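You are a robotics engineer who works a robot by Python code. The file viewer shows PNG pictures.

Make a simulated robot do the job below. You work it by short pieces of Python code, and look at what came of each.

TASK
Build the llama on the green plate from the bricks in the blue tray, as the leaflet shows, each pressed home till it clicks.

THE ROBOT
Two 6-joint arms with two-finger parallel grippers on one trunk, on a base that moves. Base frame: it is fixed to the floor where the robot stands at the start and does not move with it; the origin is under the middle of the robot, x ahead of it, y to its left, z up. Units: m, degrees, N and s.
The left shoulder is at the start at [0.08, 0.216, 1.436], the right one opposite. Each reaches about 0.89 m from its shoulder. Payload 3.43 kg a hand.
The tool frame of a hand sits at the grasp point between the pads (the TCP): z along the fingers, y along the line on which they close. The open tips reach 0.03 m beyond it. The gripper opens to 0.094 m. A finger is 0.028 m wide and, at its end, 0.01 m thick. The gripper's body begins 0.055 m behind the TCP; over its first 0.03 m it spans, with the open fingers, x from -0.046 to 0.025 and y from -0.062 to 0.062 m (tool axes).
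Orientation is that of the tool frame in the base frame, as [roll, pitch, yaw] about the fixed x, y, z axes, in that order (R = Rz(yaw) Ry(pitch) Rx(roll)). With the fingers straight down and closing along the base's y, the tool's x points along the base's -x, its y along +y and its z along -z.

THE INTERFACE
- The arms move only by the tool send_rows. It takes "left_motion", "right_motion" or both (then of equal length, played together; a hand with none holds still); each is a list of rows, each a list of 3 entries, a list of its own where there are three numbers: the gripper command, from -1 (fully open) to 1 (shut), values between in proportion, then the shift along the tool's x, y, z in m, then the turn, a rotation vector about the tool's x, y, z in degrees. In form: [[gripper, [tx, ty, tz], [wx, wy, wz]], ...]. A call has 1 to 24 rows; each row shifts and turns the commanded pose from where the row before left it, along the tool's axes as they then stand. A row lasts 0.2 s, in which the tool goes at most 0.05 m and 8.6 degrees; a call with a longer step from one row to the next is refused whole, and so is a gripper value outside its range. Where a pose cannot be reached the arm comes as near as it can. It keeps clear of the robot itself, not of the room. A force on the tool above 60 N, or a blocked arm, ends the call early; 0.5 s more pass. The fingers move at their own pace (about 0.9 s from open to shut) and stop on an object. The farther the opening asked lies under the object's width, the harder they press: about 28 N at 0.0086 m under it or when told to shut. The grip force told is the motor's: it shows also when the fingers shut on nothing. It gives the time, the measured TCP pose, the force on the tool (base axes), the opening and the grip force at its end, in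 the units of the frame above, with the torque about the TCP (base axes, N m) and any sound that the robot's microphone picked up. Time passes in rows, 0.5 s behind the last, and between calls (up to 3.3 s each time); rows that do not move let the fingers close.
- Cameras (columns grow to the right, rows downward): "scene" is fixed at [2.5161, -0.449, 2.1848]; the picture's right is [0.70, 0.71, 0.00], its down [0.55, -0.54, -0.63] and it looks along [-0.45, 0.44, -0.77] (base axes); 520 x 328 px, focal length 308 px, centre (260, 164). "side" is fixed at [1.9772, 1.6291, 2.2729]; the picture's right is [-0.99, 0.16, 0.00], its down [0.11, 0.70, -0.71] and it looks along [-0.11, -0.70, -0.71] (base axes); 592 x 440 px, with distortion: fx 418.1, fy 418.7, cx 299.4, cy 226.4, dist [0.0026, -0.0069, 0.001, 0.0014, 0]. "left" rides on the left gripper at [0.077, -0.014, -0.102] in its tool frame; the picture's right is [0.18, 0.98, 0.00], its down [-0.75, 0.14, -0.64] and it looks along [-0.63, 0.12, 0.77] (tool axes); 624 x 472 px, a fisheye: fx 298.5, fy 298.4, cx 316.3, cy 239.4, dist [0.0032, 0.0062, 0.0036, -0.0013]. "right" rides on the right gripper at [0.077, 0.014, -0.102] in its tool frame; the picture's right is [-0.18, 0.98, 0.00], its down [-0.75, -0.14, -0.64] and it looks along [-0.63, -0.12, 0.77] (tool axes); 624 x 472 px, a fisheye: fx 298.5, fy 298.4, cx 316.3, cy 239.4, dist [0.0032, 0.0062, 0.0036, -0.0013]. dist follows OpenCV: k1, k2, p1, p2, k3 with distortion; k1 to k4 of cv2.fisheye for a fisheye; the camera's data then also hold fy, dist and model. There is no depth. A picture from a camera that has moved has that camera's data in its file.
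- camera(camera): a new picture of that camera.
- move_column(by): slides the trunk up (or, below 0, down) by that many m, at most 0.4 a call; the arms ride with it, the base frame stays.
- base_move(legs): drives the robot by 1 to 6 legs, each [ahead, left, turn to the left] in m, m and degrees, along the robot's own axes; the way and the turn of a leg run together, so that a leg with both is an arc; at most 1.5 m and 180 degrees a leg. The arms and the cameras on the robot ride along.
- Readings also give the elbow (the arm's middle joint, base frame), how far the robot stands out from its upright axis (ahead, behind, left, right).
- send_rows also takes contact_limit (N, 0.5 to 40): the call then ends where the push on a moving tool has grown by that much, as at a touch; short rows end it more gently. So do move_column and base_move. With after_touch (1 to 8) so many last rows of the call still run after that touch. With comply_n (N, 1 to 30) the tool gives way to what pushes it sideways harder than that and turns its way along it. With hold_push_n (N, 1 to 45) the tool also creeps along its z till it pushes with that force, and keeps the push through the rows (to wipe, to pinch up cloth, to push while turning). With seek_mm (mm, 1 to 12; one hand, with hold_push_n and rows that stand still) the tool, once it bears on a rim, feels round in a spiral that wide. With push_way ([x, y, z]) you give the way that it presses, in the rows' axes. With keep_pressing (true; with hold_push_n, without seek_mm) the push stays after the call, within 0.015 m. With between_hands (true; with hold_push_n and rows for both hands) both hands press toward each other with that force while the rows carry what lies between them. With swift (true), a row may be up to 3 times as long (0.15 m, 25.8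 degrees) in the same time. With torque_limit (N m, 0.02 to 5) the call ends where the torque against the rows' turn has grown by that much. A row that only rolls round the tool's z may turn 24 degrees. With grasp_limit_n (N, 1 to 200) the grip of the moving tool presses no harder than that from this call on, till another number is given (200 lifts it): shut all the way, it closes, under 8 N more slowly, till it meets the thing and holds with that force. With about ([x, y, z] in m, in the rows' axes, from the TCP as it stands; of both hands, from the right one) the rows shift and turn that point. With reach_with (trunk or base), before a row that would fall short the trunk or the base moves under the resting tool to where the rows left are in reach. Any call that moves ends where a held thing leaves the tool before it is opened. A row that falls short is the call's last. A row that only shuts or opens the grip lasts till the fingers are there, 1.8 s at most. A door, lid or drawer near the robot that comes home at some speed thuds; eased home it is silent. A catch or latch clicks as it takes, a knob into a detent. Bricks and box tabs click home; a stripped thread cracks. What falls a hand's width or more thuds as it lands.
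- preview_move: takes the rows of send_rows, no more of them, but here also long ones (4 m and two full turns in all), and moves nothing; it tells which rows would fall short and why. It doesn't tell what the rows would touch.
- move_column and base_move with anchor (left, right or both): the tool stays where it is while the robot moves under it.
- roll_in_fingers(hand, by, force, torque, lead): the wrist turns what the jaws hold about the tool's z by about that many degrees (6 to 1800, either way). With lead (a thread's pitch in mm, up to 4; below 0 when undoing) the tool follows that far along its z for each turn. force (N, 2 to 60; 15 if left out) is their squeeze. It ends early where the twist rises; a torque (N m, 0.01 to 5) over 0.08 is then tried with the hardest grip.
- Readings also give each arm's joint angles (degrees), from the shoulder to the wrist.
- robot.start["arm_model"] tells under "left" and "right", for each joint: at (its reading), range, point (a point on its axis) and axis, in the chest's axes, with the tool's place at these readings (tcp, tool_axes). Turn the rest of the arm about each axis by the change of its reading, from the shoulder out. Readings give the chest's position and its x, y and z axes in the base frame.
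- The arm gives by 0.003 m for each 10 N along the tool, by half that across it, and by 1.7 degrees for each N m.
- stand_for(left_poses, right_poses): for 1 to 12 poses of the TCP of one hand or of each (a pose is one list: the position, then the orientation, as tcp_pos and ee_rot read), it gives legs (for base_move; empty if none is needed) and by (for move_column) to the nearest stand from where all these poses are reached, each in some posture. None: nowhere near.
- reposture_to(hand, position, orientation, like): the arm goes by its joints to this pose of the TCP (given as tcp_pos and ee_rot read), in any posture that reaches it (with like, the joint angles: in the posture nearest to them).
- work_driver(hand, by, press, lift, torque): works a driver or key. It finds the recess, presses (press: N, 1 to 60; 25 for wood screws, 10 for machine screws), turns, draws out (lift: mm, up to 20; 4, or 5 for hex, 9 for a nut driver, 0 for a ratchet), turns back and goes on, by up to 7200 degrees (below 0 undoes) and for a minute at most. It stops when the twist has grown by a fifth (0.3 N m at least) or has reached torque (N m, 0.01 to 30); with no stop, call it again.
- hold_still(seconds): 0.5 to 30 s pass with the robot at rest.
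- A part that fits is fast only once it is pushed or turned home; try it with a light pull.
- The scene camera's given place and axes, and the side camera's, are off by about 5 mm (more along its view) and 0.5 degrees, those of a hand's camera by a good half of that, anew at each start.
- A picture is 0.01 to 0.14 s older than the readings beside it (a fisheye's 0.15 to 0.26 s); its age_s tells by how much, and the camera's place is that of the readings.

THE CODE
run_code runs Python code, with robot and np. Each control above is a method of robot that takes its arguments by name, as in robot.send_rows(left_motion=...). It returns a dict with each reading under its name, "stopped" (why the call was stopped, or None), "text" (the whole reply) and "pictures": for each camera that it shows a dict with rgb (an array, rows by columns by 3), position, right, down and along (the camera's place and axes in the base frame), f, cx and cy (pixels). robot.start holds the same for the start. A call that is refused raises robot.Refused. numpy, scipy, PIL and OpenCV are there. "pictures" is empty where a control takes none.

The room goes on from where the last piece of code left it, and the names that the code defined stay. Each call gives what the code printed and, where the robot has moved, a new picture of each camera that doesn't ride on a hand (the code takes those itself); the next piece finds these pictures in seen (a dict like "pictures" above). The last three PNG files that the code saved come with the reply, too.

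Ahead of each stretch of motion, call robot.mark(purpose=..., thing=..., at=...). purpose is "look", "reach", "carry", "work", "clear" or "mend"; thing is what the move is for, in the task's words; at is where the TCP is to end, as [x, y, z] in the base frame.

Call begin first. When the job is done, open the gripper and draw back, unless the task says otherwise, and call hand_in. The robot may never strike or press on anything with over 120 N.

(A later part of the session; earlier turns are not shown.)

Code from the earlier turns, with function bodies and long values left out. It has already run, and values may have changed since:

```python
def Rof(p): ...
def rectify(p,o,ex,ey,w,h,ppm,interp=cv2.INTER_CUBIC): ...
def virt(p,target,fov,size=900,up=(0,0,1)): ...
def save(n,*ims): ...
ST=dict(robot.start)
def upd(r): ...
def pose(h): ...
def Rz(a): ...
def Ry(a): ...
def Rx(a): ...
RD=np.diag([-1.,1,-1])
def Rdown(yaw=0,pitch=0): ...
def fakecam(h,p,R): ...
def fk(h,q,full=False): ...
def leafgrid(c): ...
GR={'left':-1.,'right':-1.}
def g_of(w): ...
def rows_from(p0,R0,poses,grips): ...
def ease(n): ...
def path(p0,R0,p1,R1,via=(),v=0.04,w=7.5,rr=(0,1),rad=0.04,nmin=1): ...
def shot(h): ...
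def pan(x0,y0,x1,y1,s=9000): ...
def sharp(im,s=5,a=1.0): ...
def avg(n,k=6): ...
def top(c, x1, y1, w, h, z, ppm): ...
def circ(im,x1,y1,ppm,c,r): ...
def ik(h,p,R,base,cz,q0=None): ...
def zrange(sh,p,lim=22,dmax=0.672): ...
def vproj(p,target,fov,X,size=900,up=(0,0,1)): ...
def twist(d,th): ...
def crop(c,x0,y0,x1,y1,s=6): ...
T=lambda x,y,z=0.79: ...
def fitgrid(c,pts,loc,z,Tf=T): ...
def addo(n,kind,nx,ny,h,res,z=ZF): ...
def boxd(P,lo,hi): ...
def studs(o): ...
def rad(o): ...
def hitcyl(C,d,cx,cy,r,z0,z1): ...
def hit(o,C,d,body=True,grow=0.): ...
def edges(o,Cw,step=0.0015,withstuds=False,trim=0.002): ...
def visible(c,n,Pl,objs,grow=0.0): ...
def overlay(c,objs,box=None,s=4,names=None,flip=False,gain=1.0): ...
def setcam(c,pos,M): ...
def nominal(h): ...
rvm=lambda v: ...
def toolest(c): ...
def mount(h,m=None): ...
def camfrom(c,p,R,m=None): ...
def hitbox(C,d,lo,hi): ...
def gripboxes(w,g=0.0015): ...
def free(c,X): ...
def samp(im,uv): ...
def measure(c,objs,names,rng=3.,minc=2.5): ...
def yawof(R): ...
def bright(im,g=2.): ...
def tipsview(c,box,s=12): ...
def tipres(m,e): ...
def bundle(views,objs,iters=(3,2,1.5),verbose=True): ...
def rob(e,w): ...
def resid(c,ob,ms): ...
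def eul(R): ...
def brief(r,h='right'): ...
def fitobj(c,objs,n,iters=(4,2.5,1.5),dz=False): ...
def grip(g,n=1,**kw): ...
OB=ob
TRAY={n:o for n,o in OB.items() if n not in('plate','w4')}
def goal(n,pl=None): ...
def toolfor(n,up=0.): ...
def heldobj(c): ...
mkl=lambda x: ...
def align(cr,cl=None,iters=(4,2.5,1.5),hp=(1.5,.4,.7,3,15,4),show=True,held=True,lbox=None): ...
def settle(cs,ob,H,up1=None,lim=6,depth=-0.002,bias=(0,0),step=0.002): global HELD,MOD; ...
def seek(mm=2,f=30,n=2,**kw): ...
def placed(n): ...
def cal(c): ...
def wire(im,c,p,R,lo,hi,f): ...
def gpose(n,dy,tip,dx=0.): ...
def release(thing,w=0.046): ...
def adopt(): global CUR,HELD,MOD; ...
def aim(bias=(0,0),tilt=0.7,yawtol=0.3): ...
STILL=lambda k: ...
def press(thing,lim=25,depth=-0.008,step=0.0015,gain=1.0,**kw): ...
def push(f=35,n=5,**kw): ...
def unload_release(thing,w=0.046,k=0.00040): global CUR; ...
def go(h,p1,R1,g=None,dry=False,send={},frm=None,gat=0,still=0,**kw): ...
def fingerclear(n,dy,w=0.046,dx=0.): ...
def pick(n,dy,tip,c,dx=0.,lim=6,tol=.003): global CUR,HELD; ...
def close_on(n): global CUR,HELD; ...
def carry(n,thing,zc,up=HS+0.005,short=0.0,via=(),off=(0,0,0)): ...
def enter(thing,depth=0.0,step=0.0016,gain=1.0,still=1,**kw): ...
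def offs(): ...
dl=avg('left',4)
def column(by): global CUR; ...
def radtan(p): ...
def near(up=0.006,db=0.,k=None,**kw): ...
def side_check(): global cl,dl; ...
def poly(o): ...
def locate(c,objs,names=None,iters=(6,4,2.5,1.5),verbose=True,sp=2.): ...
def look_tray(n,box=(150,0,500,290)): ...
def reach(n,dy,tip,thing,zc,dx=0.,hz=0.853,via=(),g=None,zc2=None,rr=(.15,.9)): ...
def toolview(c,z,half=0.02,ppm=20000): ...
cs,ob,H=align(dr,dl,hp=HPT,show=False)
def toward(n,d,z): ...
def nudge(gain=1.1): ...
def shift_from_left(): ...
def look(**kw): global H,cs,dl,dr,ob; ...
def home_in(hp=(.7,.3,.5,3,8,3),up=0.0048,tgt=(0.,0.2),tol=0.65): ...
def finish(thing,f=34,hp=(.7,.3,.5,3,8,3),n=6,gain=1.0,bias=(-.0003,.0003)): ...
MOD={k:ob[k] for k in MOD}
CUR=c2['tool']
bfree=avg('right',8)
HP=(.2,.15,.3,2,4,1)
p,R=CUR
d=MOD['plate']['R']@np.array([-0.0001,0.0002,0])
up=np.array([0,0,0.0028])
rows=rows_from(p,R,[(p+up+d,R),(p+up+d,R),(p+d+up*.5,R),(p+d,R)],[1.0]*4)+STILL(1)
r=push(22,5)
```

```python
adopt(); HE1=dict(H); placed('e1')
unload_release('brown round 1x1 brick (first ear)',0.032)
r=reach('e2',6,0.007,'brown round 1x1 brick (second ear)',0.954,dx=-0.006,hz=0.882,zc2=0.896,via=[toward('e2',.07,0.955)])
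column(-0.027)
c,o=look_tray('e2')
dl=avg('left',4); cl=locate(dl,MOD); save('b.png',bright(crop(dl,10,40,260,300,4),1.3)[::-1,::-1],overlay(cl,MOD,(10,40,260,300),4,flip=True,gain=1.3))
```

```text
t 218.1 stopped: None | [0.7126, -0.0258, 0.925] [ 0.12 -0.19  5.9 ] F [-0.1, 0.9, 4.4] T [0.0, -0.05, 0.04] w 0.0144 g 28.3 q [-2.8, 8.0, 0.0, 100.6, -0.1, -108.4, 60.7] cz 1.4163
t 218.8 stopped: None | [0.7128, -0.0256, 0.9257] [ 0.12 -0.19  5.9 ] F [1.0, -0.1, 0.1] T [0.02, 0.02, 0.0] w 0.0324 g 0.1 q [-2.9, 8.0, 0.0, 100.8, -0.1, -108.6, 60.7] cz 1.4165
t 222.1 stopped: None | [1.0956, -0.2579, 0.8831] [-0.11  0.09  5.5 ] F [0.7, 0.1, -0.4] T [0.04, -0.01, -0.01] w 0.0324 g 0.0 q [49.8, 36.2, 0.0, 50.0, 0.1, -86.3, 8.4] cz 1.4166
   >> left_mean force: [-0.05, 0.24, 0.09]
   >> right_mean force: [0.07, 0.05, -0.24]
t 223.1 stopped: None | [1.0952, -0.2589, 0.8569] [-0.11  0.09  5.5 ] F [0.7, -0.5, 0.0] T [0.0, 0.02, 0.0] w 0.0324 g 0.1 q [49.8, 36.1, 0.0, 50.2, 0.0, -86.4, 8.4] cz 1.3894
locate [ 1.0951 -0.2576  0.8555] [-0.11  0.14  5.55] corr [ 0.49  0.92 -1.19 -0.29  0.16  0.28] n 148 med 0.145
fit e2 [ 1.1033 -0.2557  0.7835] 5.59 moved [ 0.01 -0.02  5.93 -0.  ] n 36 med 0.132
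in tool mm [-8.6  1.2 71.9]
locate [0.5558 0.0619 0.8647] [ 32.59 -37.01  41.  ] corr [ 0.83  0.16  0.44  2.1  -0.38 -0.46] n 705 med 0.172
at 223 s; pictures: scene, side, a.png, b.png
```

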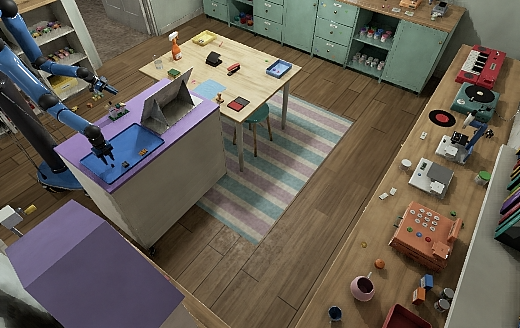

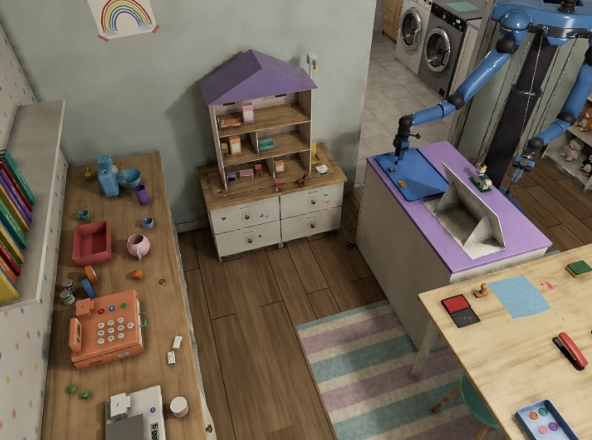

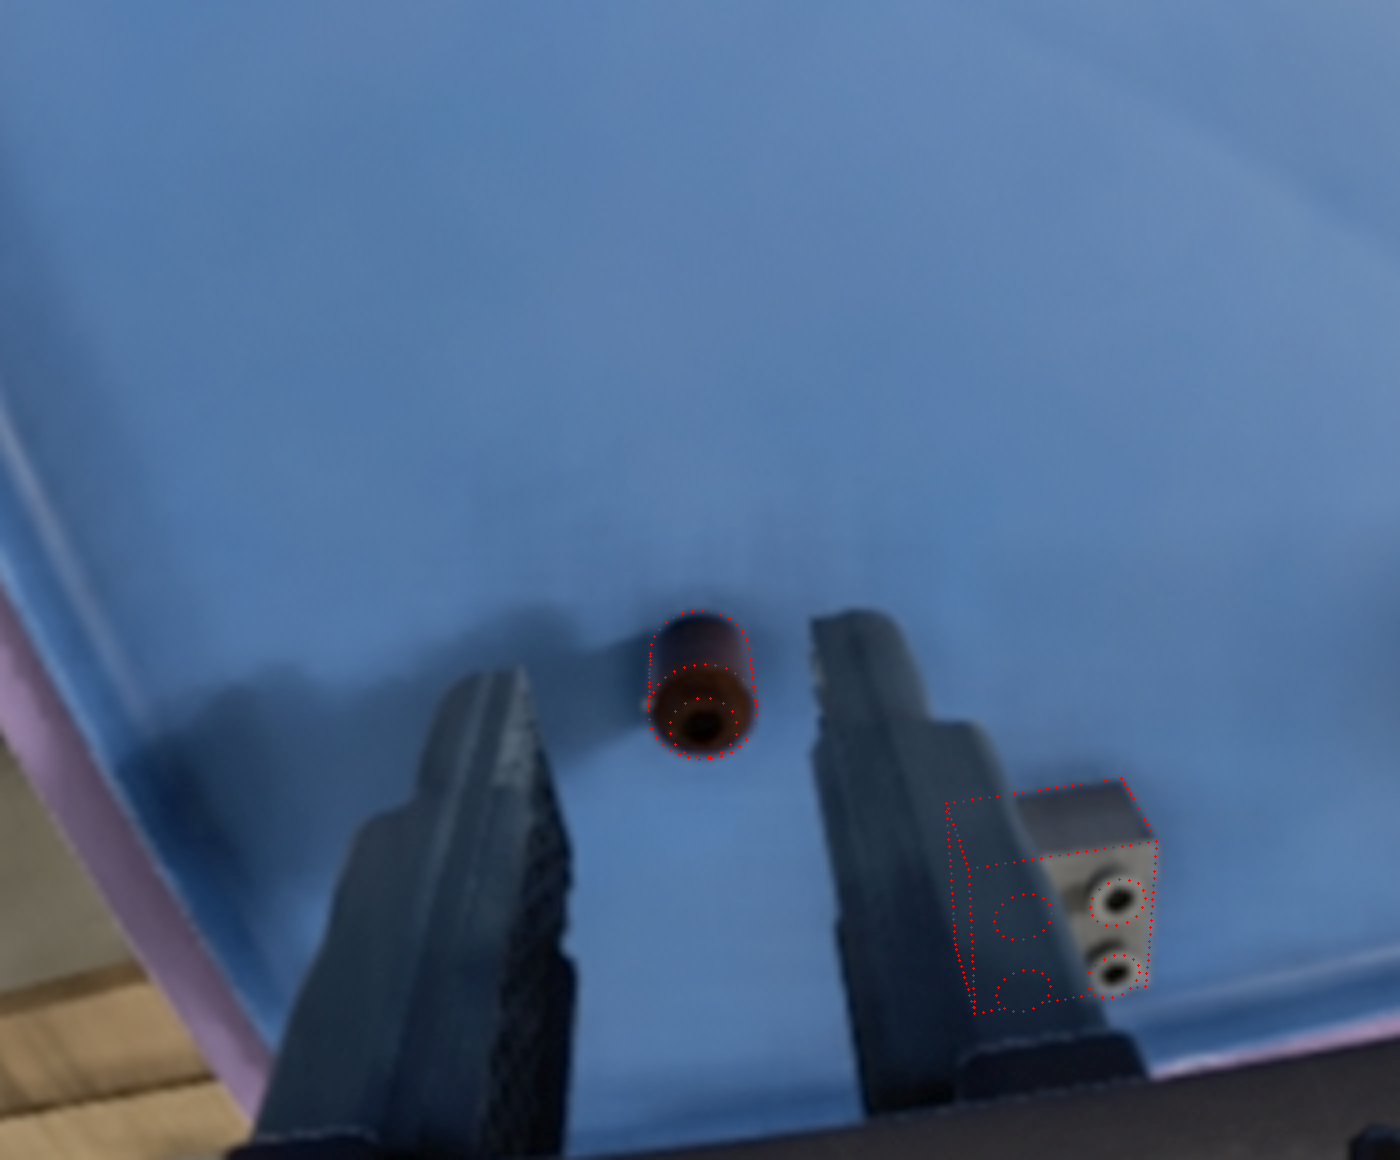

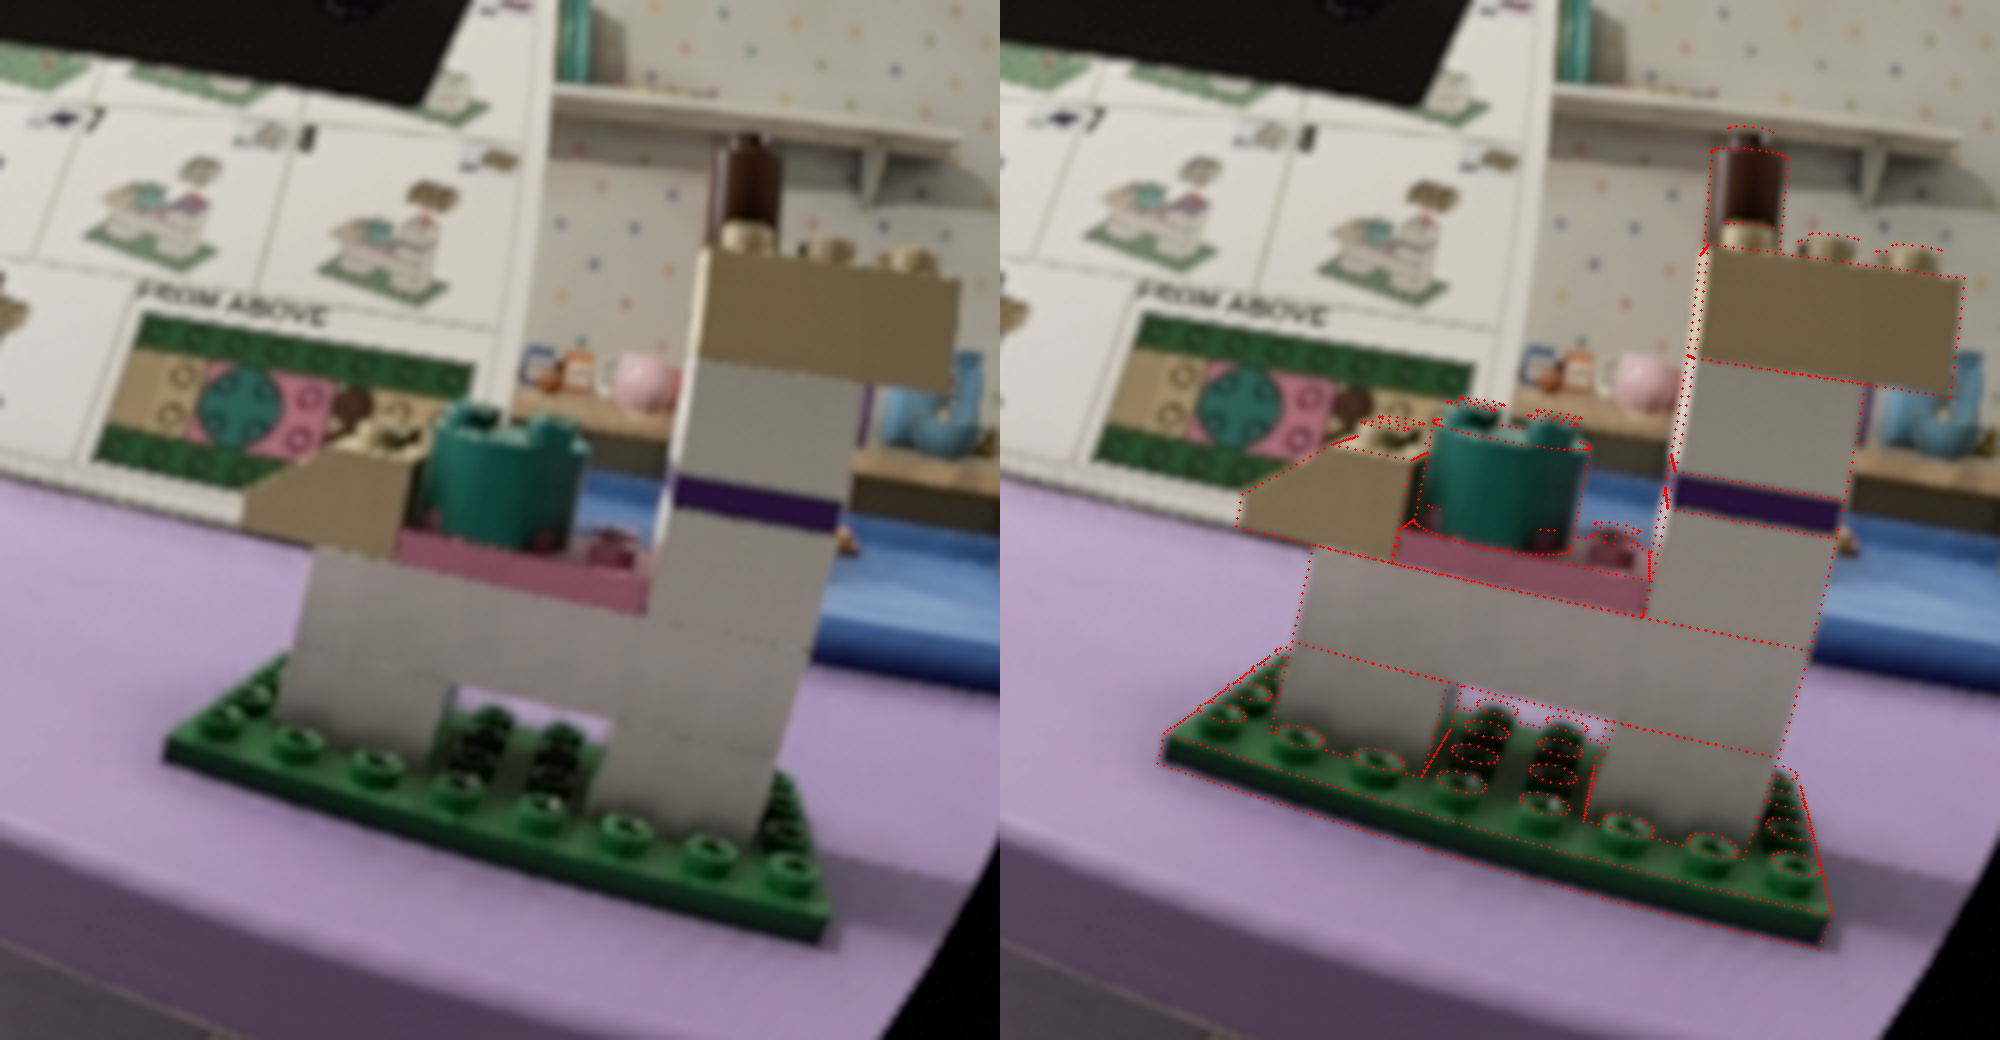

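```python
TRAY['e2']['R']=Rz(-0.4)
pg,Rg=gpose('e2',6,0.0068,-0.0058); pg=pg+[0,-0.0008,0]
r=go('right',pg,Rg,frm=c['tool'],v=0.01,send=dict(contact_limit=4),via=[pg+[0,0,(c['tool'][0][2]-pg[2])*.7]],rad=.004,rr=(0,.4))
o0=dict(TRAY['e2']); c,o=look_tray('e2'); TRAY['e2']=o0
p,R=c['tool']; ph=R.T@(o0['p']-p); print(ph)
if not r['stopped'] and abs(ph[1])<0.0016 and -0.0075<ph[0]<-0.004 and 0.0358<ph[2]<0.0385:
    grip(1.0)
    b=avg('right',6); o=TRAY.pop('e2'); OB['e2']=o; c2=locate(b,TRAY); CUR=c2['tool']; p,R=CUR
    ph=R.T@(o['p']-p); print(ph); ph[1]=0
    HELD=dict(n='e2',p=ph,R=RD.T@Rz(-90))
    oo=dict(o); oo['p']=p+R@ph; oo['R']=R@HELD['R']
    save('b.png',bright(crop(b,250,120,400,260,6),2.0),overlay(c2,{'e2':oo},(250,120,400,260),6,gain=2.0))
    print(toolfor('e2')[0],eul(toolfor('e2')[1]))
```

```text
t 225.0 stopped: None | [1.0957, -0.2583, 0.8194] [-0.12  0.19  5.5 ] F [-0.2, 0.1, 0.5] T [-0.04, 0.0, -0.04] w 0.0324 g 0.1 q [49.8, 39.1, 0.0, 38.2, 0.0, -77.5, 8.4] cz 1.3897
locate [ 1.096  -0.2574  0.8216] [-0.09  0.22  5.58] corr [ 0.54  0.88  1.44 -0.49  0.18  0.55] n 107 med 0.151
fit e2 [ 1.1032 -0.2557  0.7835] -0.03 moved [-0.11  0.02  0.37 -0.  ] n 16 med 0.046
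in tool mm [-7.5  1.  38. ]
[-0.0076  0.001   0.038 ]
at 225 s; pictures: scene, side, a.png
```

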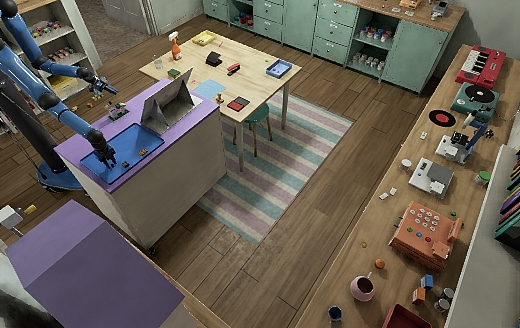

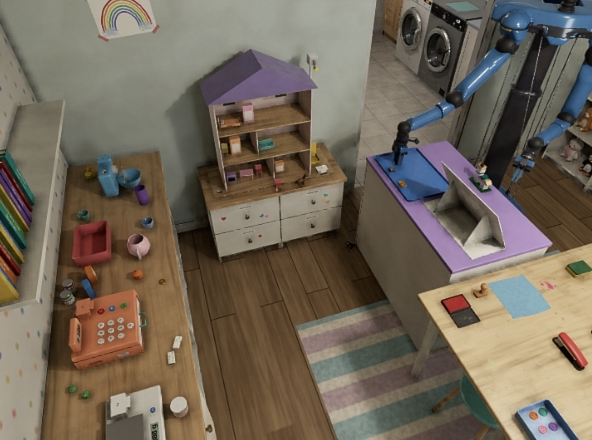

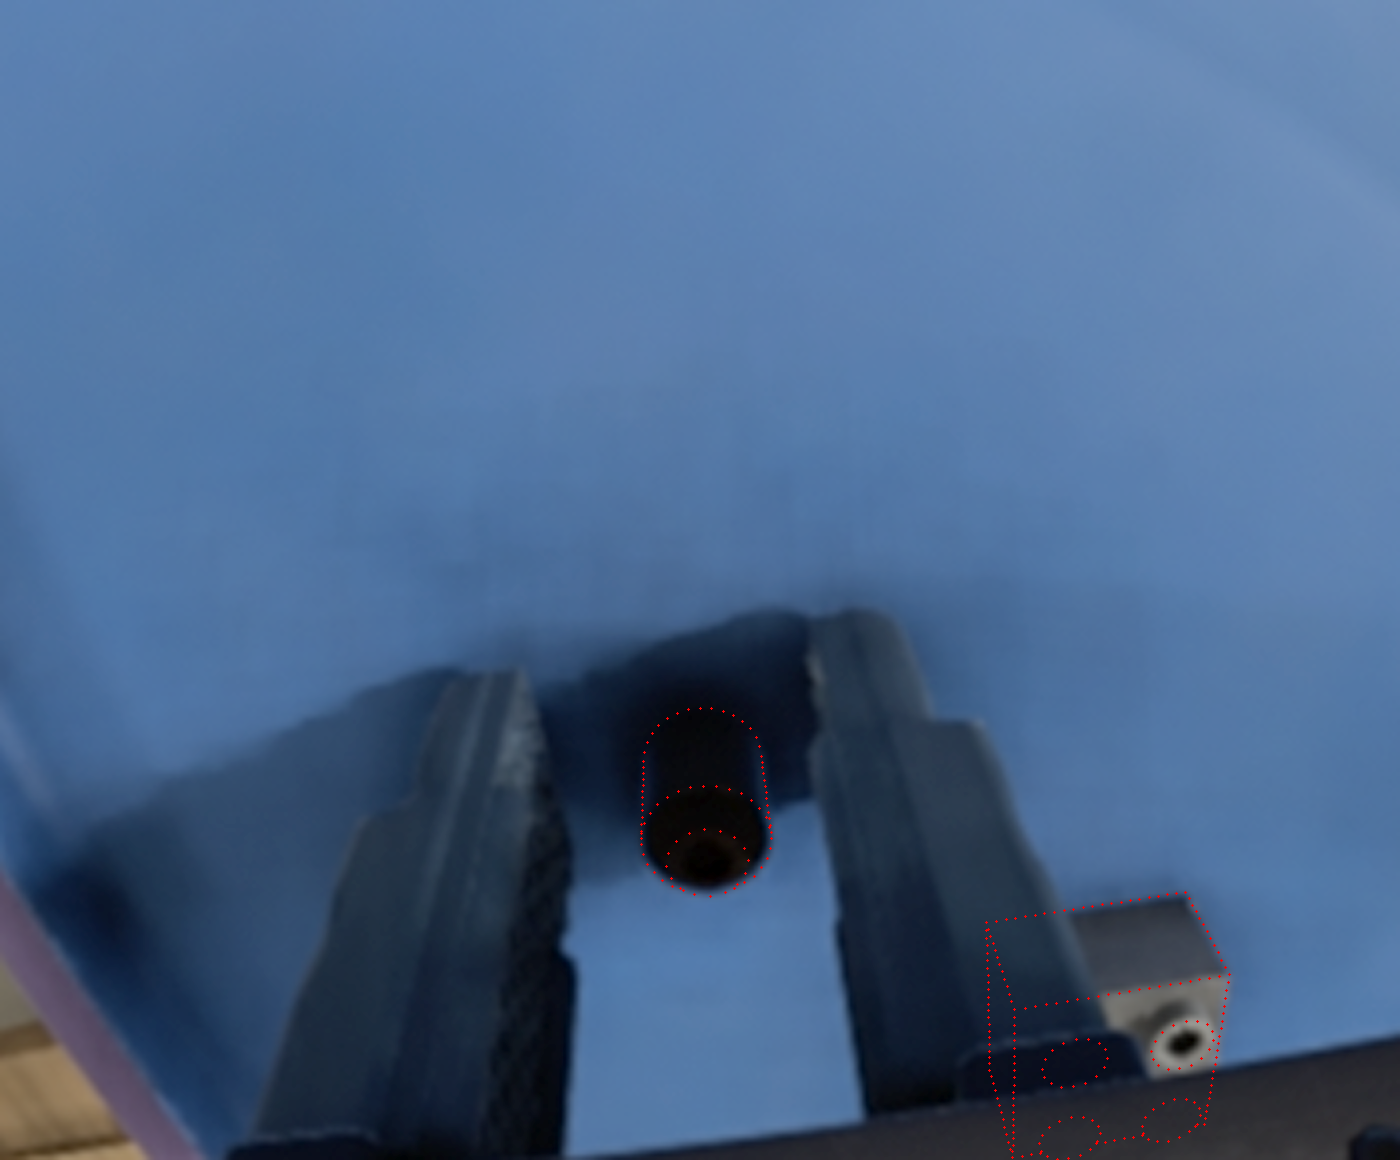

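```python
GR['right']=1.0
r=upd(robot.send_rows(right_motion=[[g_of(0.026),[-0.0015,0.0005,0.0006],[0,0,0]],[1.0,[0,0,0],[0,0,0]]])); brief(r)
b=avg('right',6); o=TRAY.pop('e2'); OB['e2']=o; c2=locate(b,TRAY); CUR=c2['tool']; p,R=CUR
ph=R.T@(o['p']-p); print(ph); ph[1]=0
HELD=dict(n='e2',p=ph,R=RD.T@Rz(-90))
if 0.0135<ST['right_width']<0.016:
    robot.mark(purpose='carry',thing='brown round 1x1 brick (second ear)',at=toolfor('e2')[0].tolist())
    column(0.045)
    bfree2=avg('right',8)
    ims=[]
    for bb,hh in((bfree,HE1),(bfree2,HELD)):
        p_,R_=toolest(bb); cf=camfrom(bb,p_,R_); oo=dict(OB['e1']); oo['p']=p_+R_@hh['p']; oo['R']=R_@hh['R']
        ims.append(overlay(cf,{'e1':oo},(280,150,370,240),10,gain=1.7))
    save('b.png',*ims); print(HE1['p'],HELD['p'])
```

```text
t 225.6 stopped: None | [1.098, -0.2572, 0.8215] [-0.11  0.09  5.5 ] F [-0.7, 0.5, -0.1] T [0.01, -0.01, 0.0] w 0.0143 g 27.7 q [49.8, 39.8, 0.0, 37.0, 0.0, -76.9, 8.4] cz 1.3897
locate [ 1.0982 -0.257   0.8201] [-0.12  0.14  5.6 ] corr [ 0.72  0.15 -1.17 -0.33  0.17 -0.03] n 117 med 0.161
[-0.0053  0.0008  0.0366]
t 227.1 stopped: None | [1.0974, -0.257, 0.867] [-0.11  0.09  5.5 ] F [-0.6, -0.3, -0.5] T [0.01, 0.0, 0.0] w 0.0143 g 28.8 q [49.8, 39.8, 0.0, 37.1, 0.0, -77.0, 8.4] cz 1.4338
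[-0.0002  0.0001  0.037 ] [-0.0053  0.      0.0366]
at 227 s; pictures: scene, side, b.png
```

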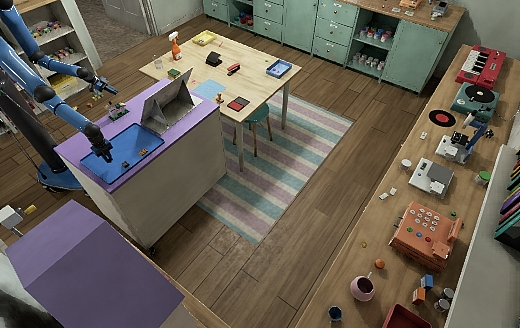

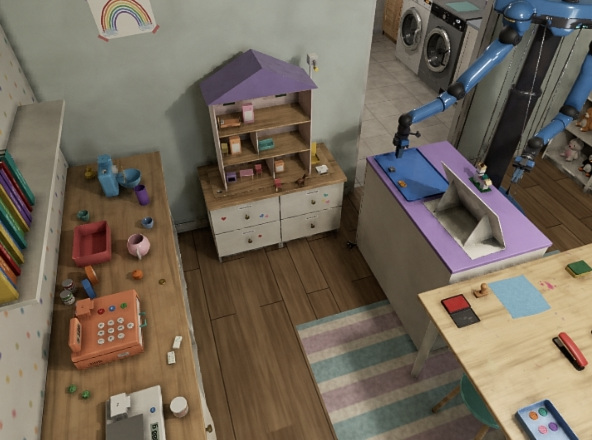

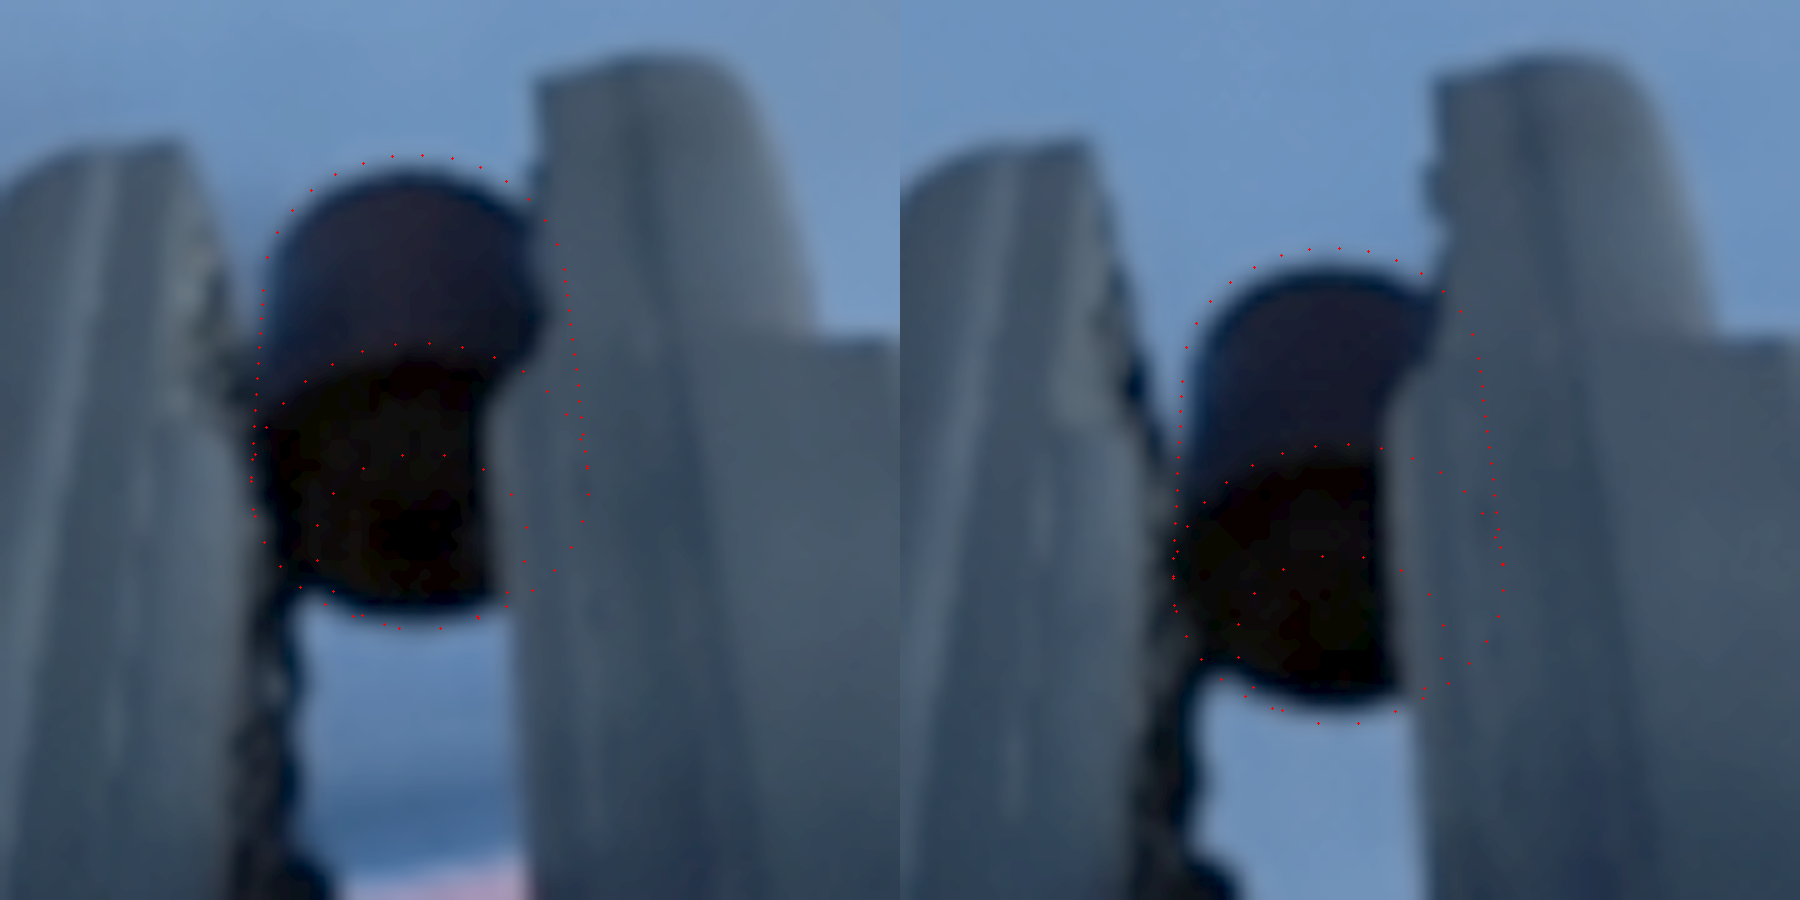

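```python
HELD['p']=np.array([-0.00545,0.0001,0.0366])
pt_=toolfor('e2')[0]; p=CUR[0]
mid=p+(pt_-p)*0.72; mid[2]=0.970
r=carry('e2','brown round 1x1 brick (second ear)',0.86,up=0.029,via=[mid],off=(-0.0010,-0.0025,0))
LB=(10,80,260,340); look(hp=HP)
```

```text
t 230.5 stopped: None | [0.6886, -0.0284, 0.9531] [ 0.21 -0.08  6.5 ] F [0.6, 0.1, -1.0] T [0.04, 0.01, -0.02] w 0.0145 g 27.6 q [-6.0, 6.5, 0.0, 104.6, -0.1, -110.9, 63.2] cz 1.4339
   >> left_mean force: [-0.27, -0.53, 0.19]
   >> right_mean force: [-0.18, 0.05, 0.09]
tool [-0.23 -0.2   0.39  0.65 -0.22  0.25] left [ 0.53  0.4   1.06  2.66 -1.21 -0.08] 
held [-0.03 -0.02 -0.04 -0.01  0.04 -0.  ] plate [-0.47  0.11  2.55]
{'plate': (60, 0.2), 'w4': (41, 0.08), 'w1': (48, 0.18), 'body': (130, 0.24), 'pink': (6, 0.41), 'slope': (105, 0.14), 'teal': (60, 0.27), 'w3': (49, 0.21), 'w2': (49, 0.04), 'head': (59, 0.17), 'e2': (8, 0.41)}
{'plate': (203, 0.21), 'w4': (35, 0.53), 'w1': (21, 0.45), 'body': (123, 0.22), 'pink': (79, 0.14), 'slope': (57, 0.38), 'teal': (42, 0.32), 'w3': (51, 0.19), 'purple': (41, 0.08), 'w2': (50, 0.08), 'head': (67, 0.17), 'e1': (22, 0.17), 'e2': (2, 0.26)}
offset in plate frame mm [-0.09 -3.05 27.77] rot deg [ 0.08  0.16 -0.12]
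at 231 s; pictures: scene, side, a.png
```

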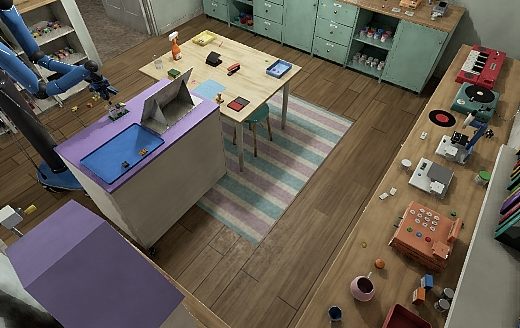

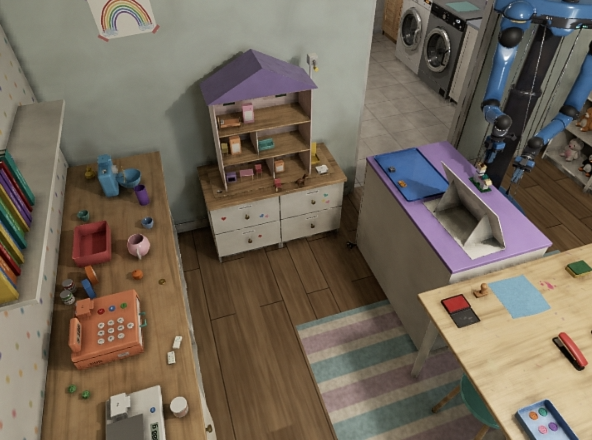

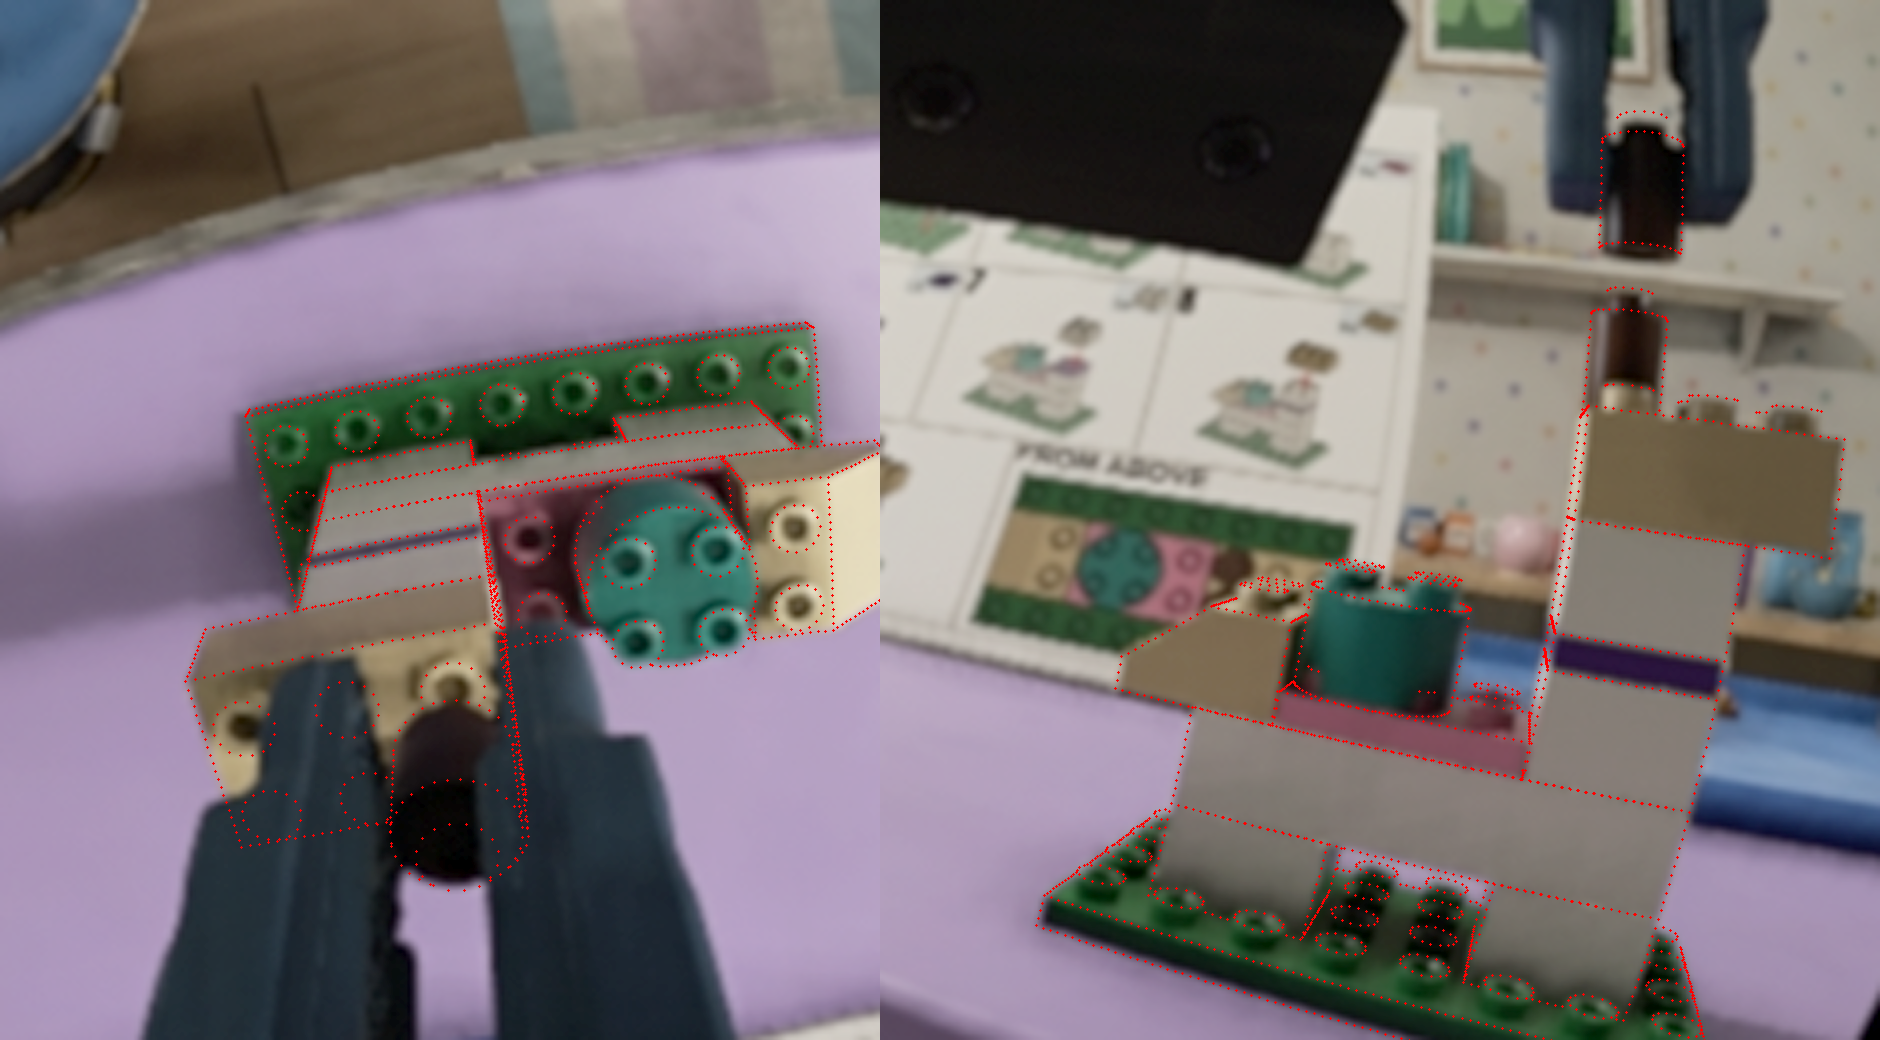

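```python
pe,Re=aim(bias=(-0.0001,-0.0011),tilt=1.2,yawtol=5); p,R=CUR
r=go('right',pe+[0,0,0.0072],Re,frm=CUR,via=[p+[0,0,-0.011]+0.3*(pe-p)*[1,1,0]],v=0.005,rad=.003,still=2,send=dict(contact_limit=4))
LB=(10,60,260,320); look(hp=HP)
save('b.png',bright(crop(dr,250,110,400,250,6),1.7),bright(crop(dl,30,190,130,300,7),1.4)[::-1,::-1])
```

```text
t 232.3 stopped: None | [0.6888, -0.0282, 0.933] [ 0.12 -0.19  6.5 ] F [0.3, -0.2, 0.4] T [-0.01, -0.01, 0.02] w 0.0145 g 27.7 q [-5.9, 6.1, 0.0, 101.5, -0.1, -107.3, 63.2] cz 1.4339
   >> left_mean force: [-0.69, -0.39, -0.28]
   >> right_mean force: [0.18, 0.14, -0.31]
tool [-0.27 -0.02  0.87  1.09  0.42  0.13] left [ 0.57  0.09  0.96  2.43 -1.33  0.03] 
held [-0.01  0.    0.06 -0.   -0.02  0.  ] plate [-0.13 -0.47 -0.25]
{'plate': (62, 0.18), 'w4': (42, 0.25), 'w1': (47, 0.21), 'body': (129, 0.23), 'pink': (3, 0.29), 'slope': (106, 0.15), 'teal': (47, 0.2), 'w3': (48, 0.15), 'purple': (39, 0.05), 'w2': (40, 0.07), 'head': (29, 0.14), 'e1': (1, 0.43), 'e2': (3, 0.93)}
{'plate': (203, 0.23), 'w4': (37, 0.65), 'w1': (17, 0.43), 'body': (119, 0.28), 'pink': (78, 0.13), 'slope': (57, 0.46), 'teal': (42, 0.31), 'w3': (48, 0.16), 'purple': (41, 0.08), 'w2': (50, 0.08), 'head': (70, 0.11), 'e1': (12, 0.11), 'e2': (7, 0.28)}
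offset in plate frame mm [-1.41 -2.09  8.47] rot deg [ 0.16  0.18 -0.05]
at 232 s; pictures: scene, side, a.png, b.png
```

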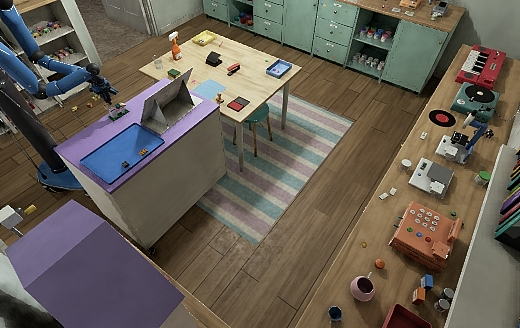

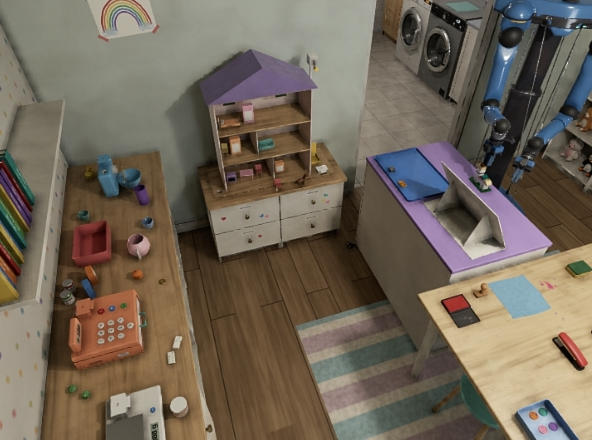

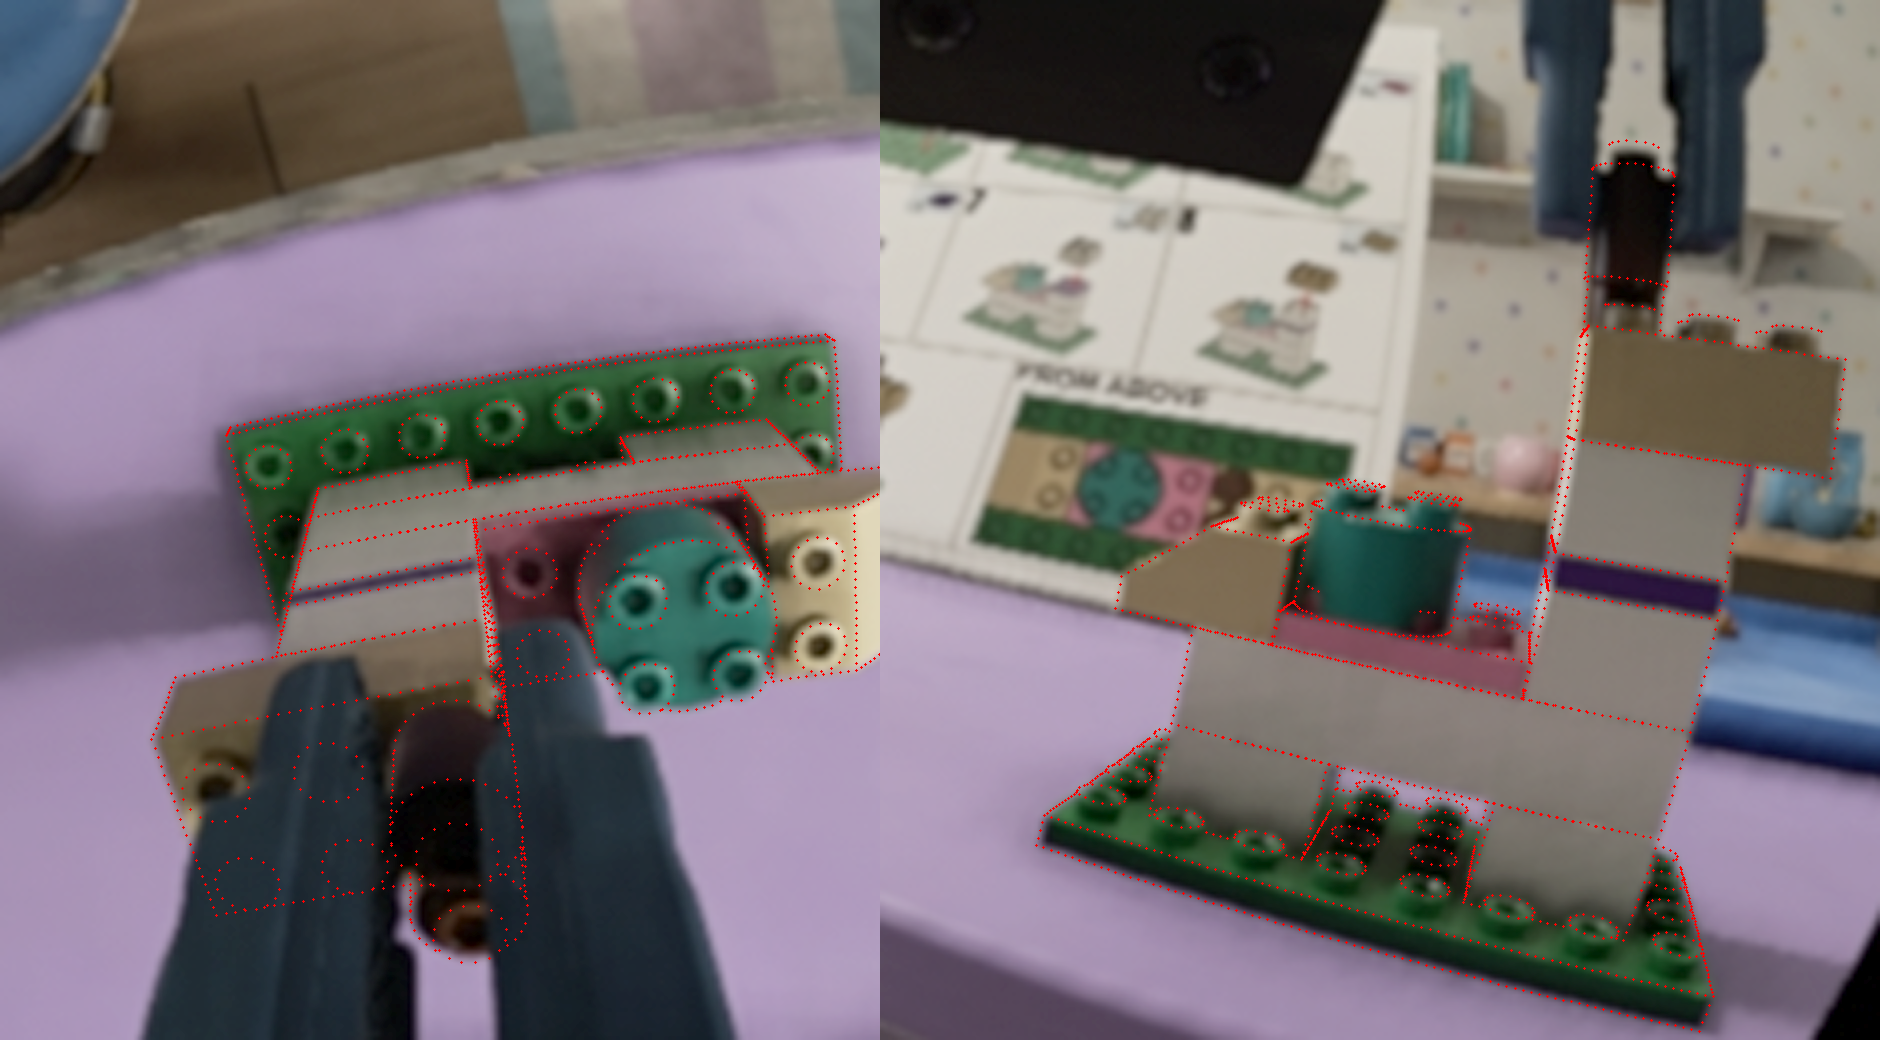

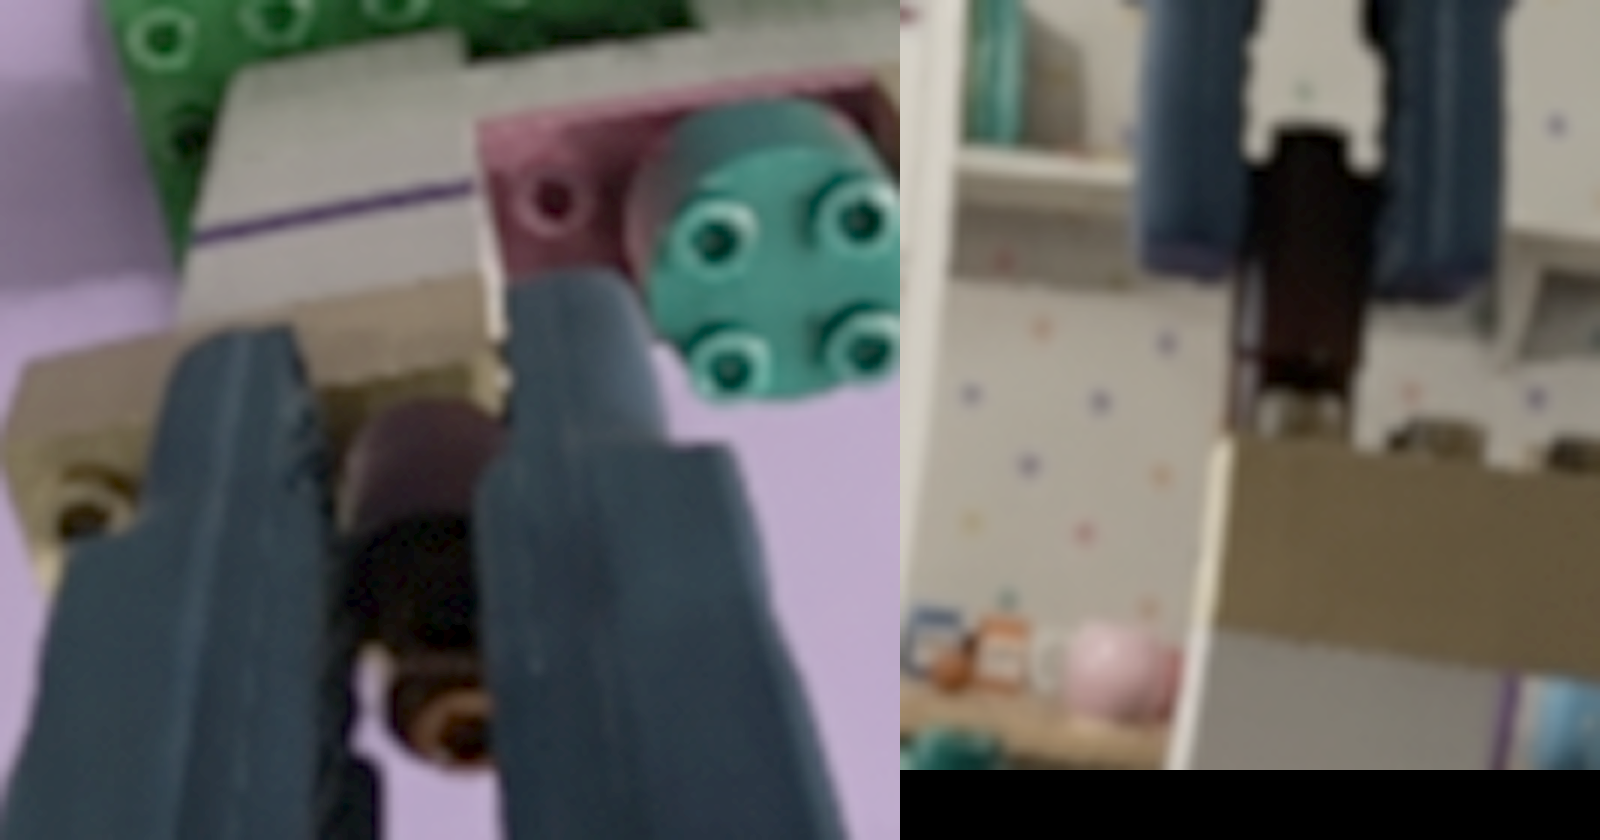

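```python
near(0.0056,bias=(-0.00045,-0.0004),tilt=1.2,yawtol=5); look(hp=HP)
save('b.png',bright(crop(dr,250,110,400,250,6),1.7),bright(crop(dl,30,190,130,300,7),1.4)[::-1,::-1])
```

```text
need rad,tan mm -0.1 -1.94
t 233.2 stopped: None | [0.6909, -0.0287, 0.9308] [ 0.21 -0.08  6.5 ] F [-0.1, -0.1, -0.4] T [-0.01, 0.04, -0.03] w 0.0145 g 27.6 q [-5.5, 5.9, 0.0, 101.4, -0.1, -107.1, 62.8] cz 1.4339
   >> left_mean force: [-0.55, 0.46, -0.25]
   >> right_mean force: [0.06, -0.24, 0.02]
tool [-0.33 -0.24  0.96  1.02  0.35  0.2 ] left [ 0.66  0.44  1.05  2.67 -1.25  0.11] 
held [-0.01  0.01  0.08 -0.   -0.03 -0.  ] plate [0.15 0.46 0.11]
{'plate': (63, 0.26), 'w4': (42, 0.21), 'w1': (50, 0.13), 'body': (119, 0.2), 'pink': (6, 0.43), 'slope': (106, 0.17), 'teal': (55, 0.26), 'w3': (43, 0.11), 'purple': (39, 0.04), 'w2': (45, 0.08), 'head': (30, 0.24), 'e1': (2, 0.34), 'e2': (3, 1.05)}
{'plate': (204, 0.19), 'w4': (33, 0.31), 'w1': (19, 0.32), 'body': (119, 0.23), 'pink': (78, 0.18), 'slope': (57, 0.46), 'teal': (43, 0.34), 'w3': (51, 0.26), 'purple': (41, 0.05), 'w2': (49, 0.07), 'head': (69, 0.12), 'e1': (11, 0.06), 'e2': (8, 0.46)}
offset in plate frame mm [ 0.34 -0.16  6.41] rot deg [ 0.08  0.23 -0.07]
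at 233 s; pictures: scene, side, a.png, b.png
```

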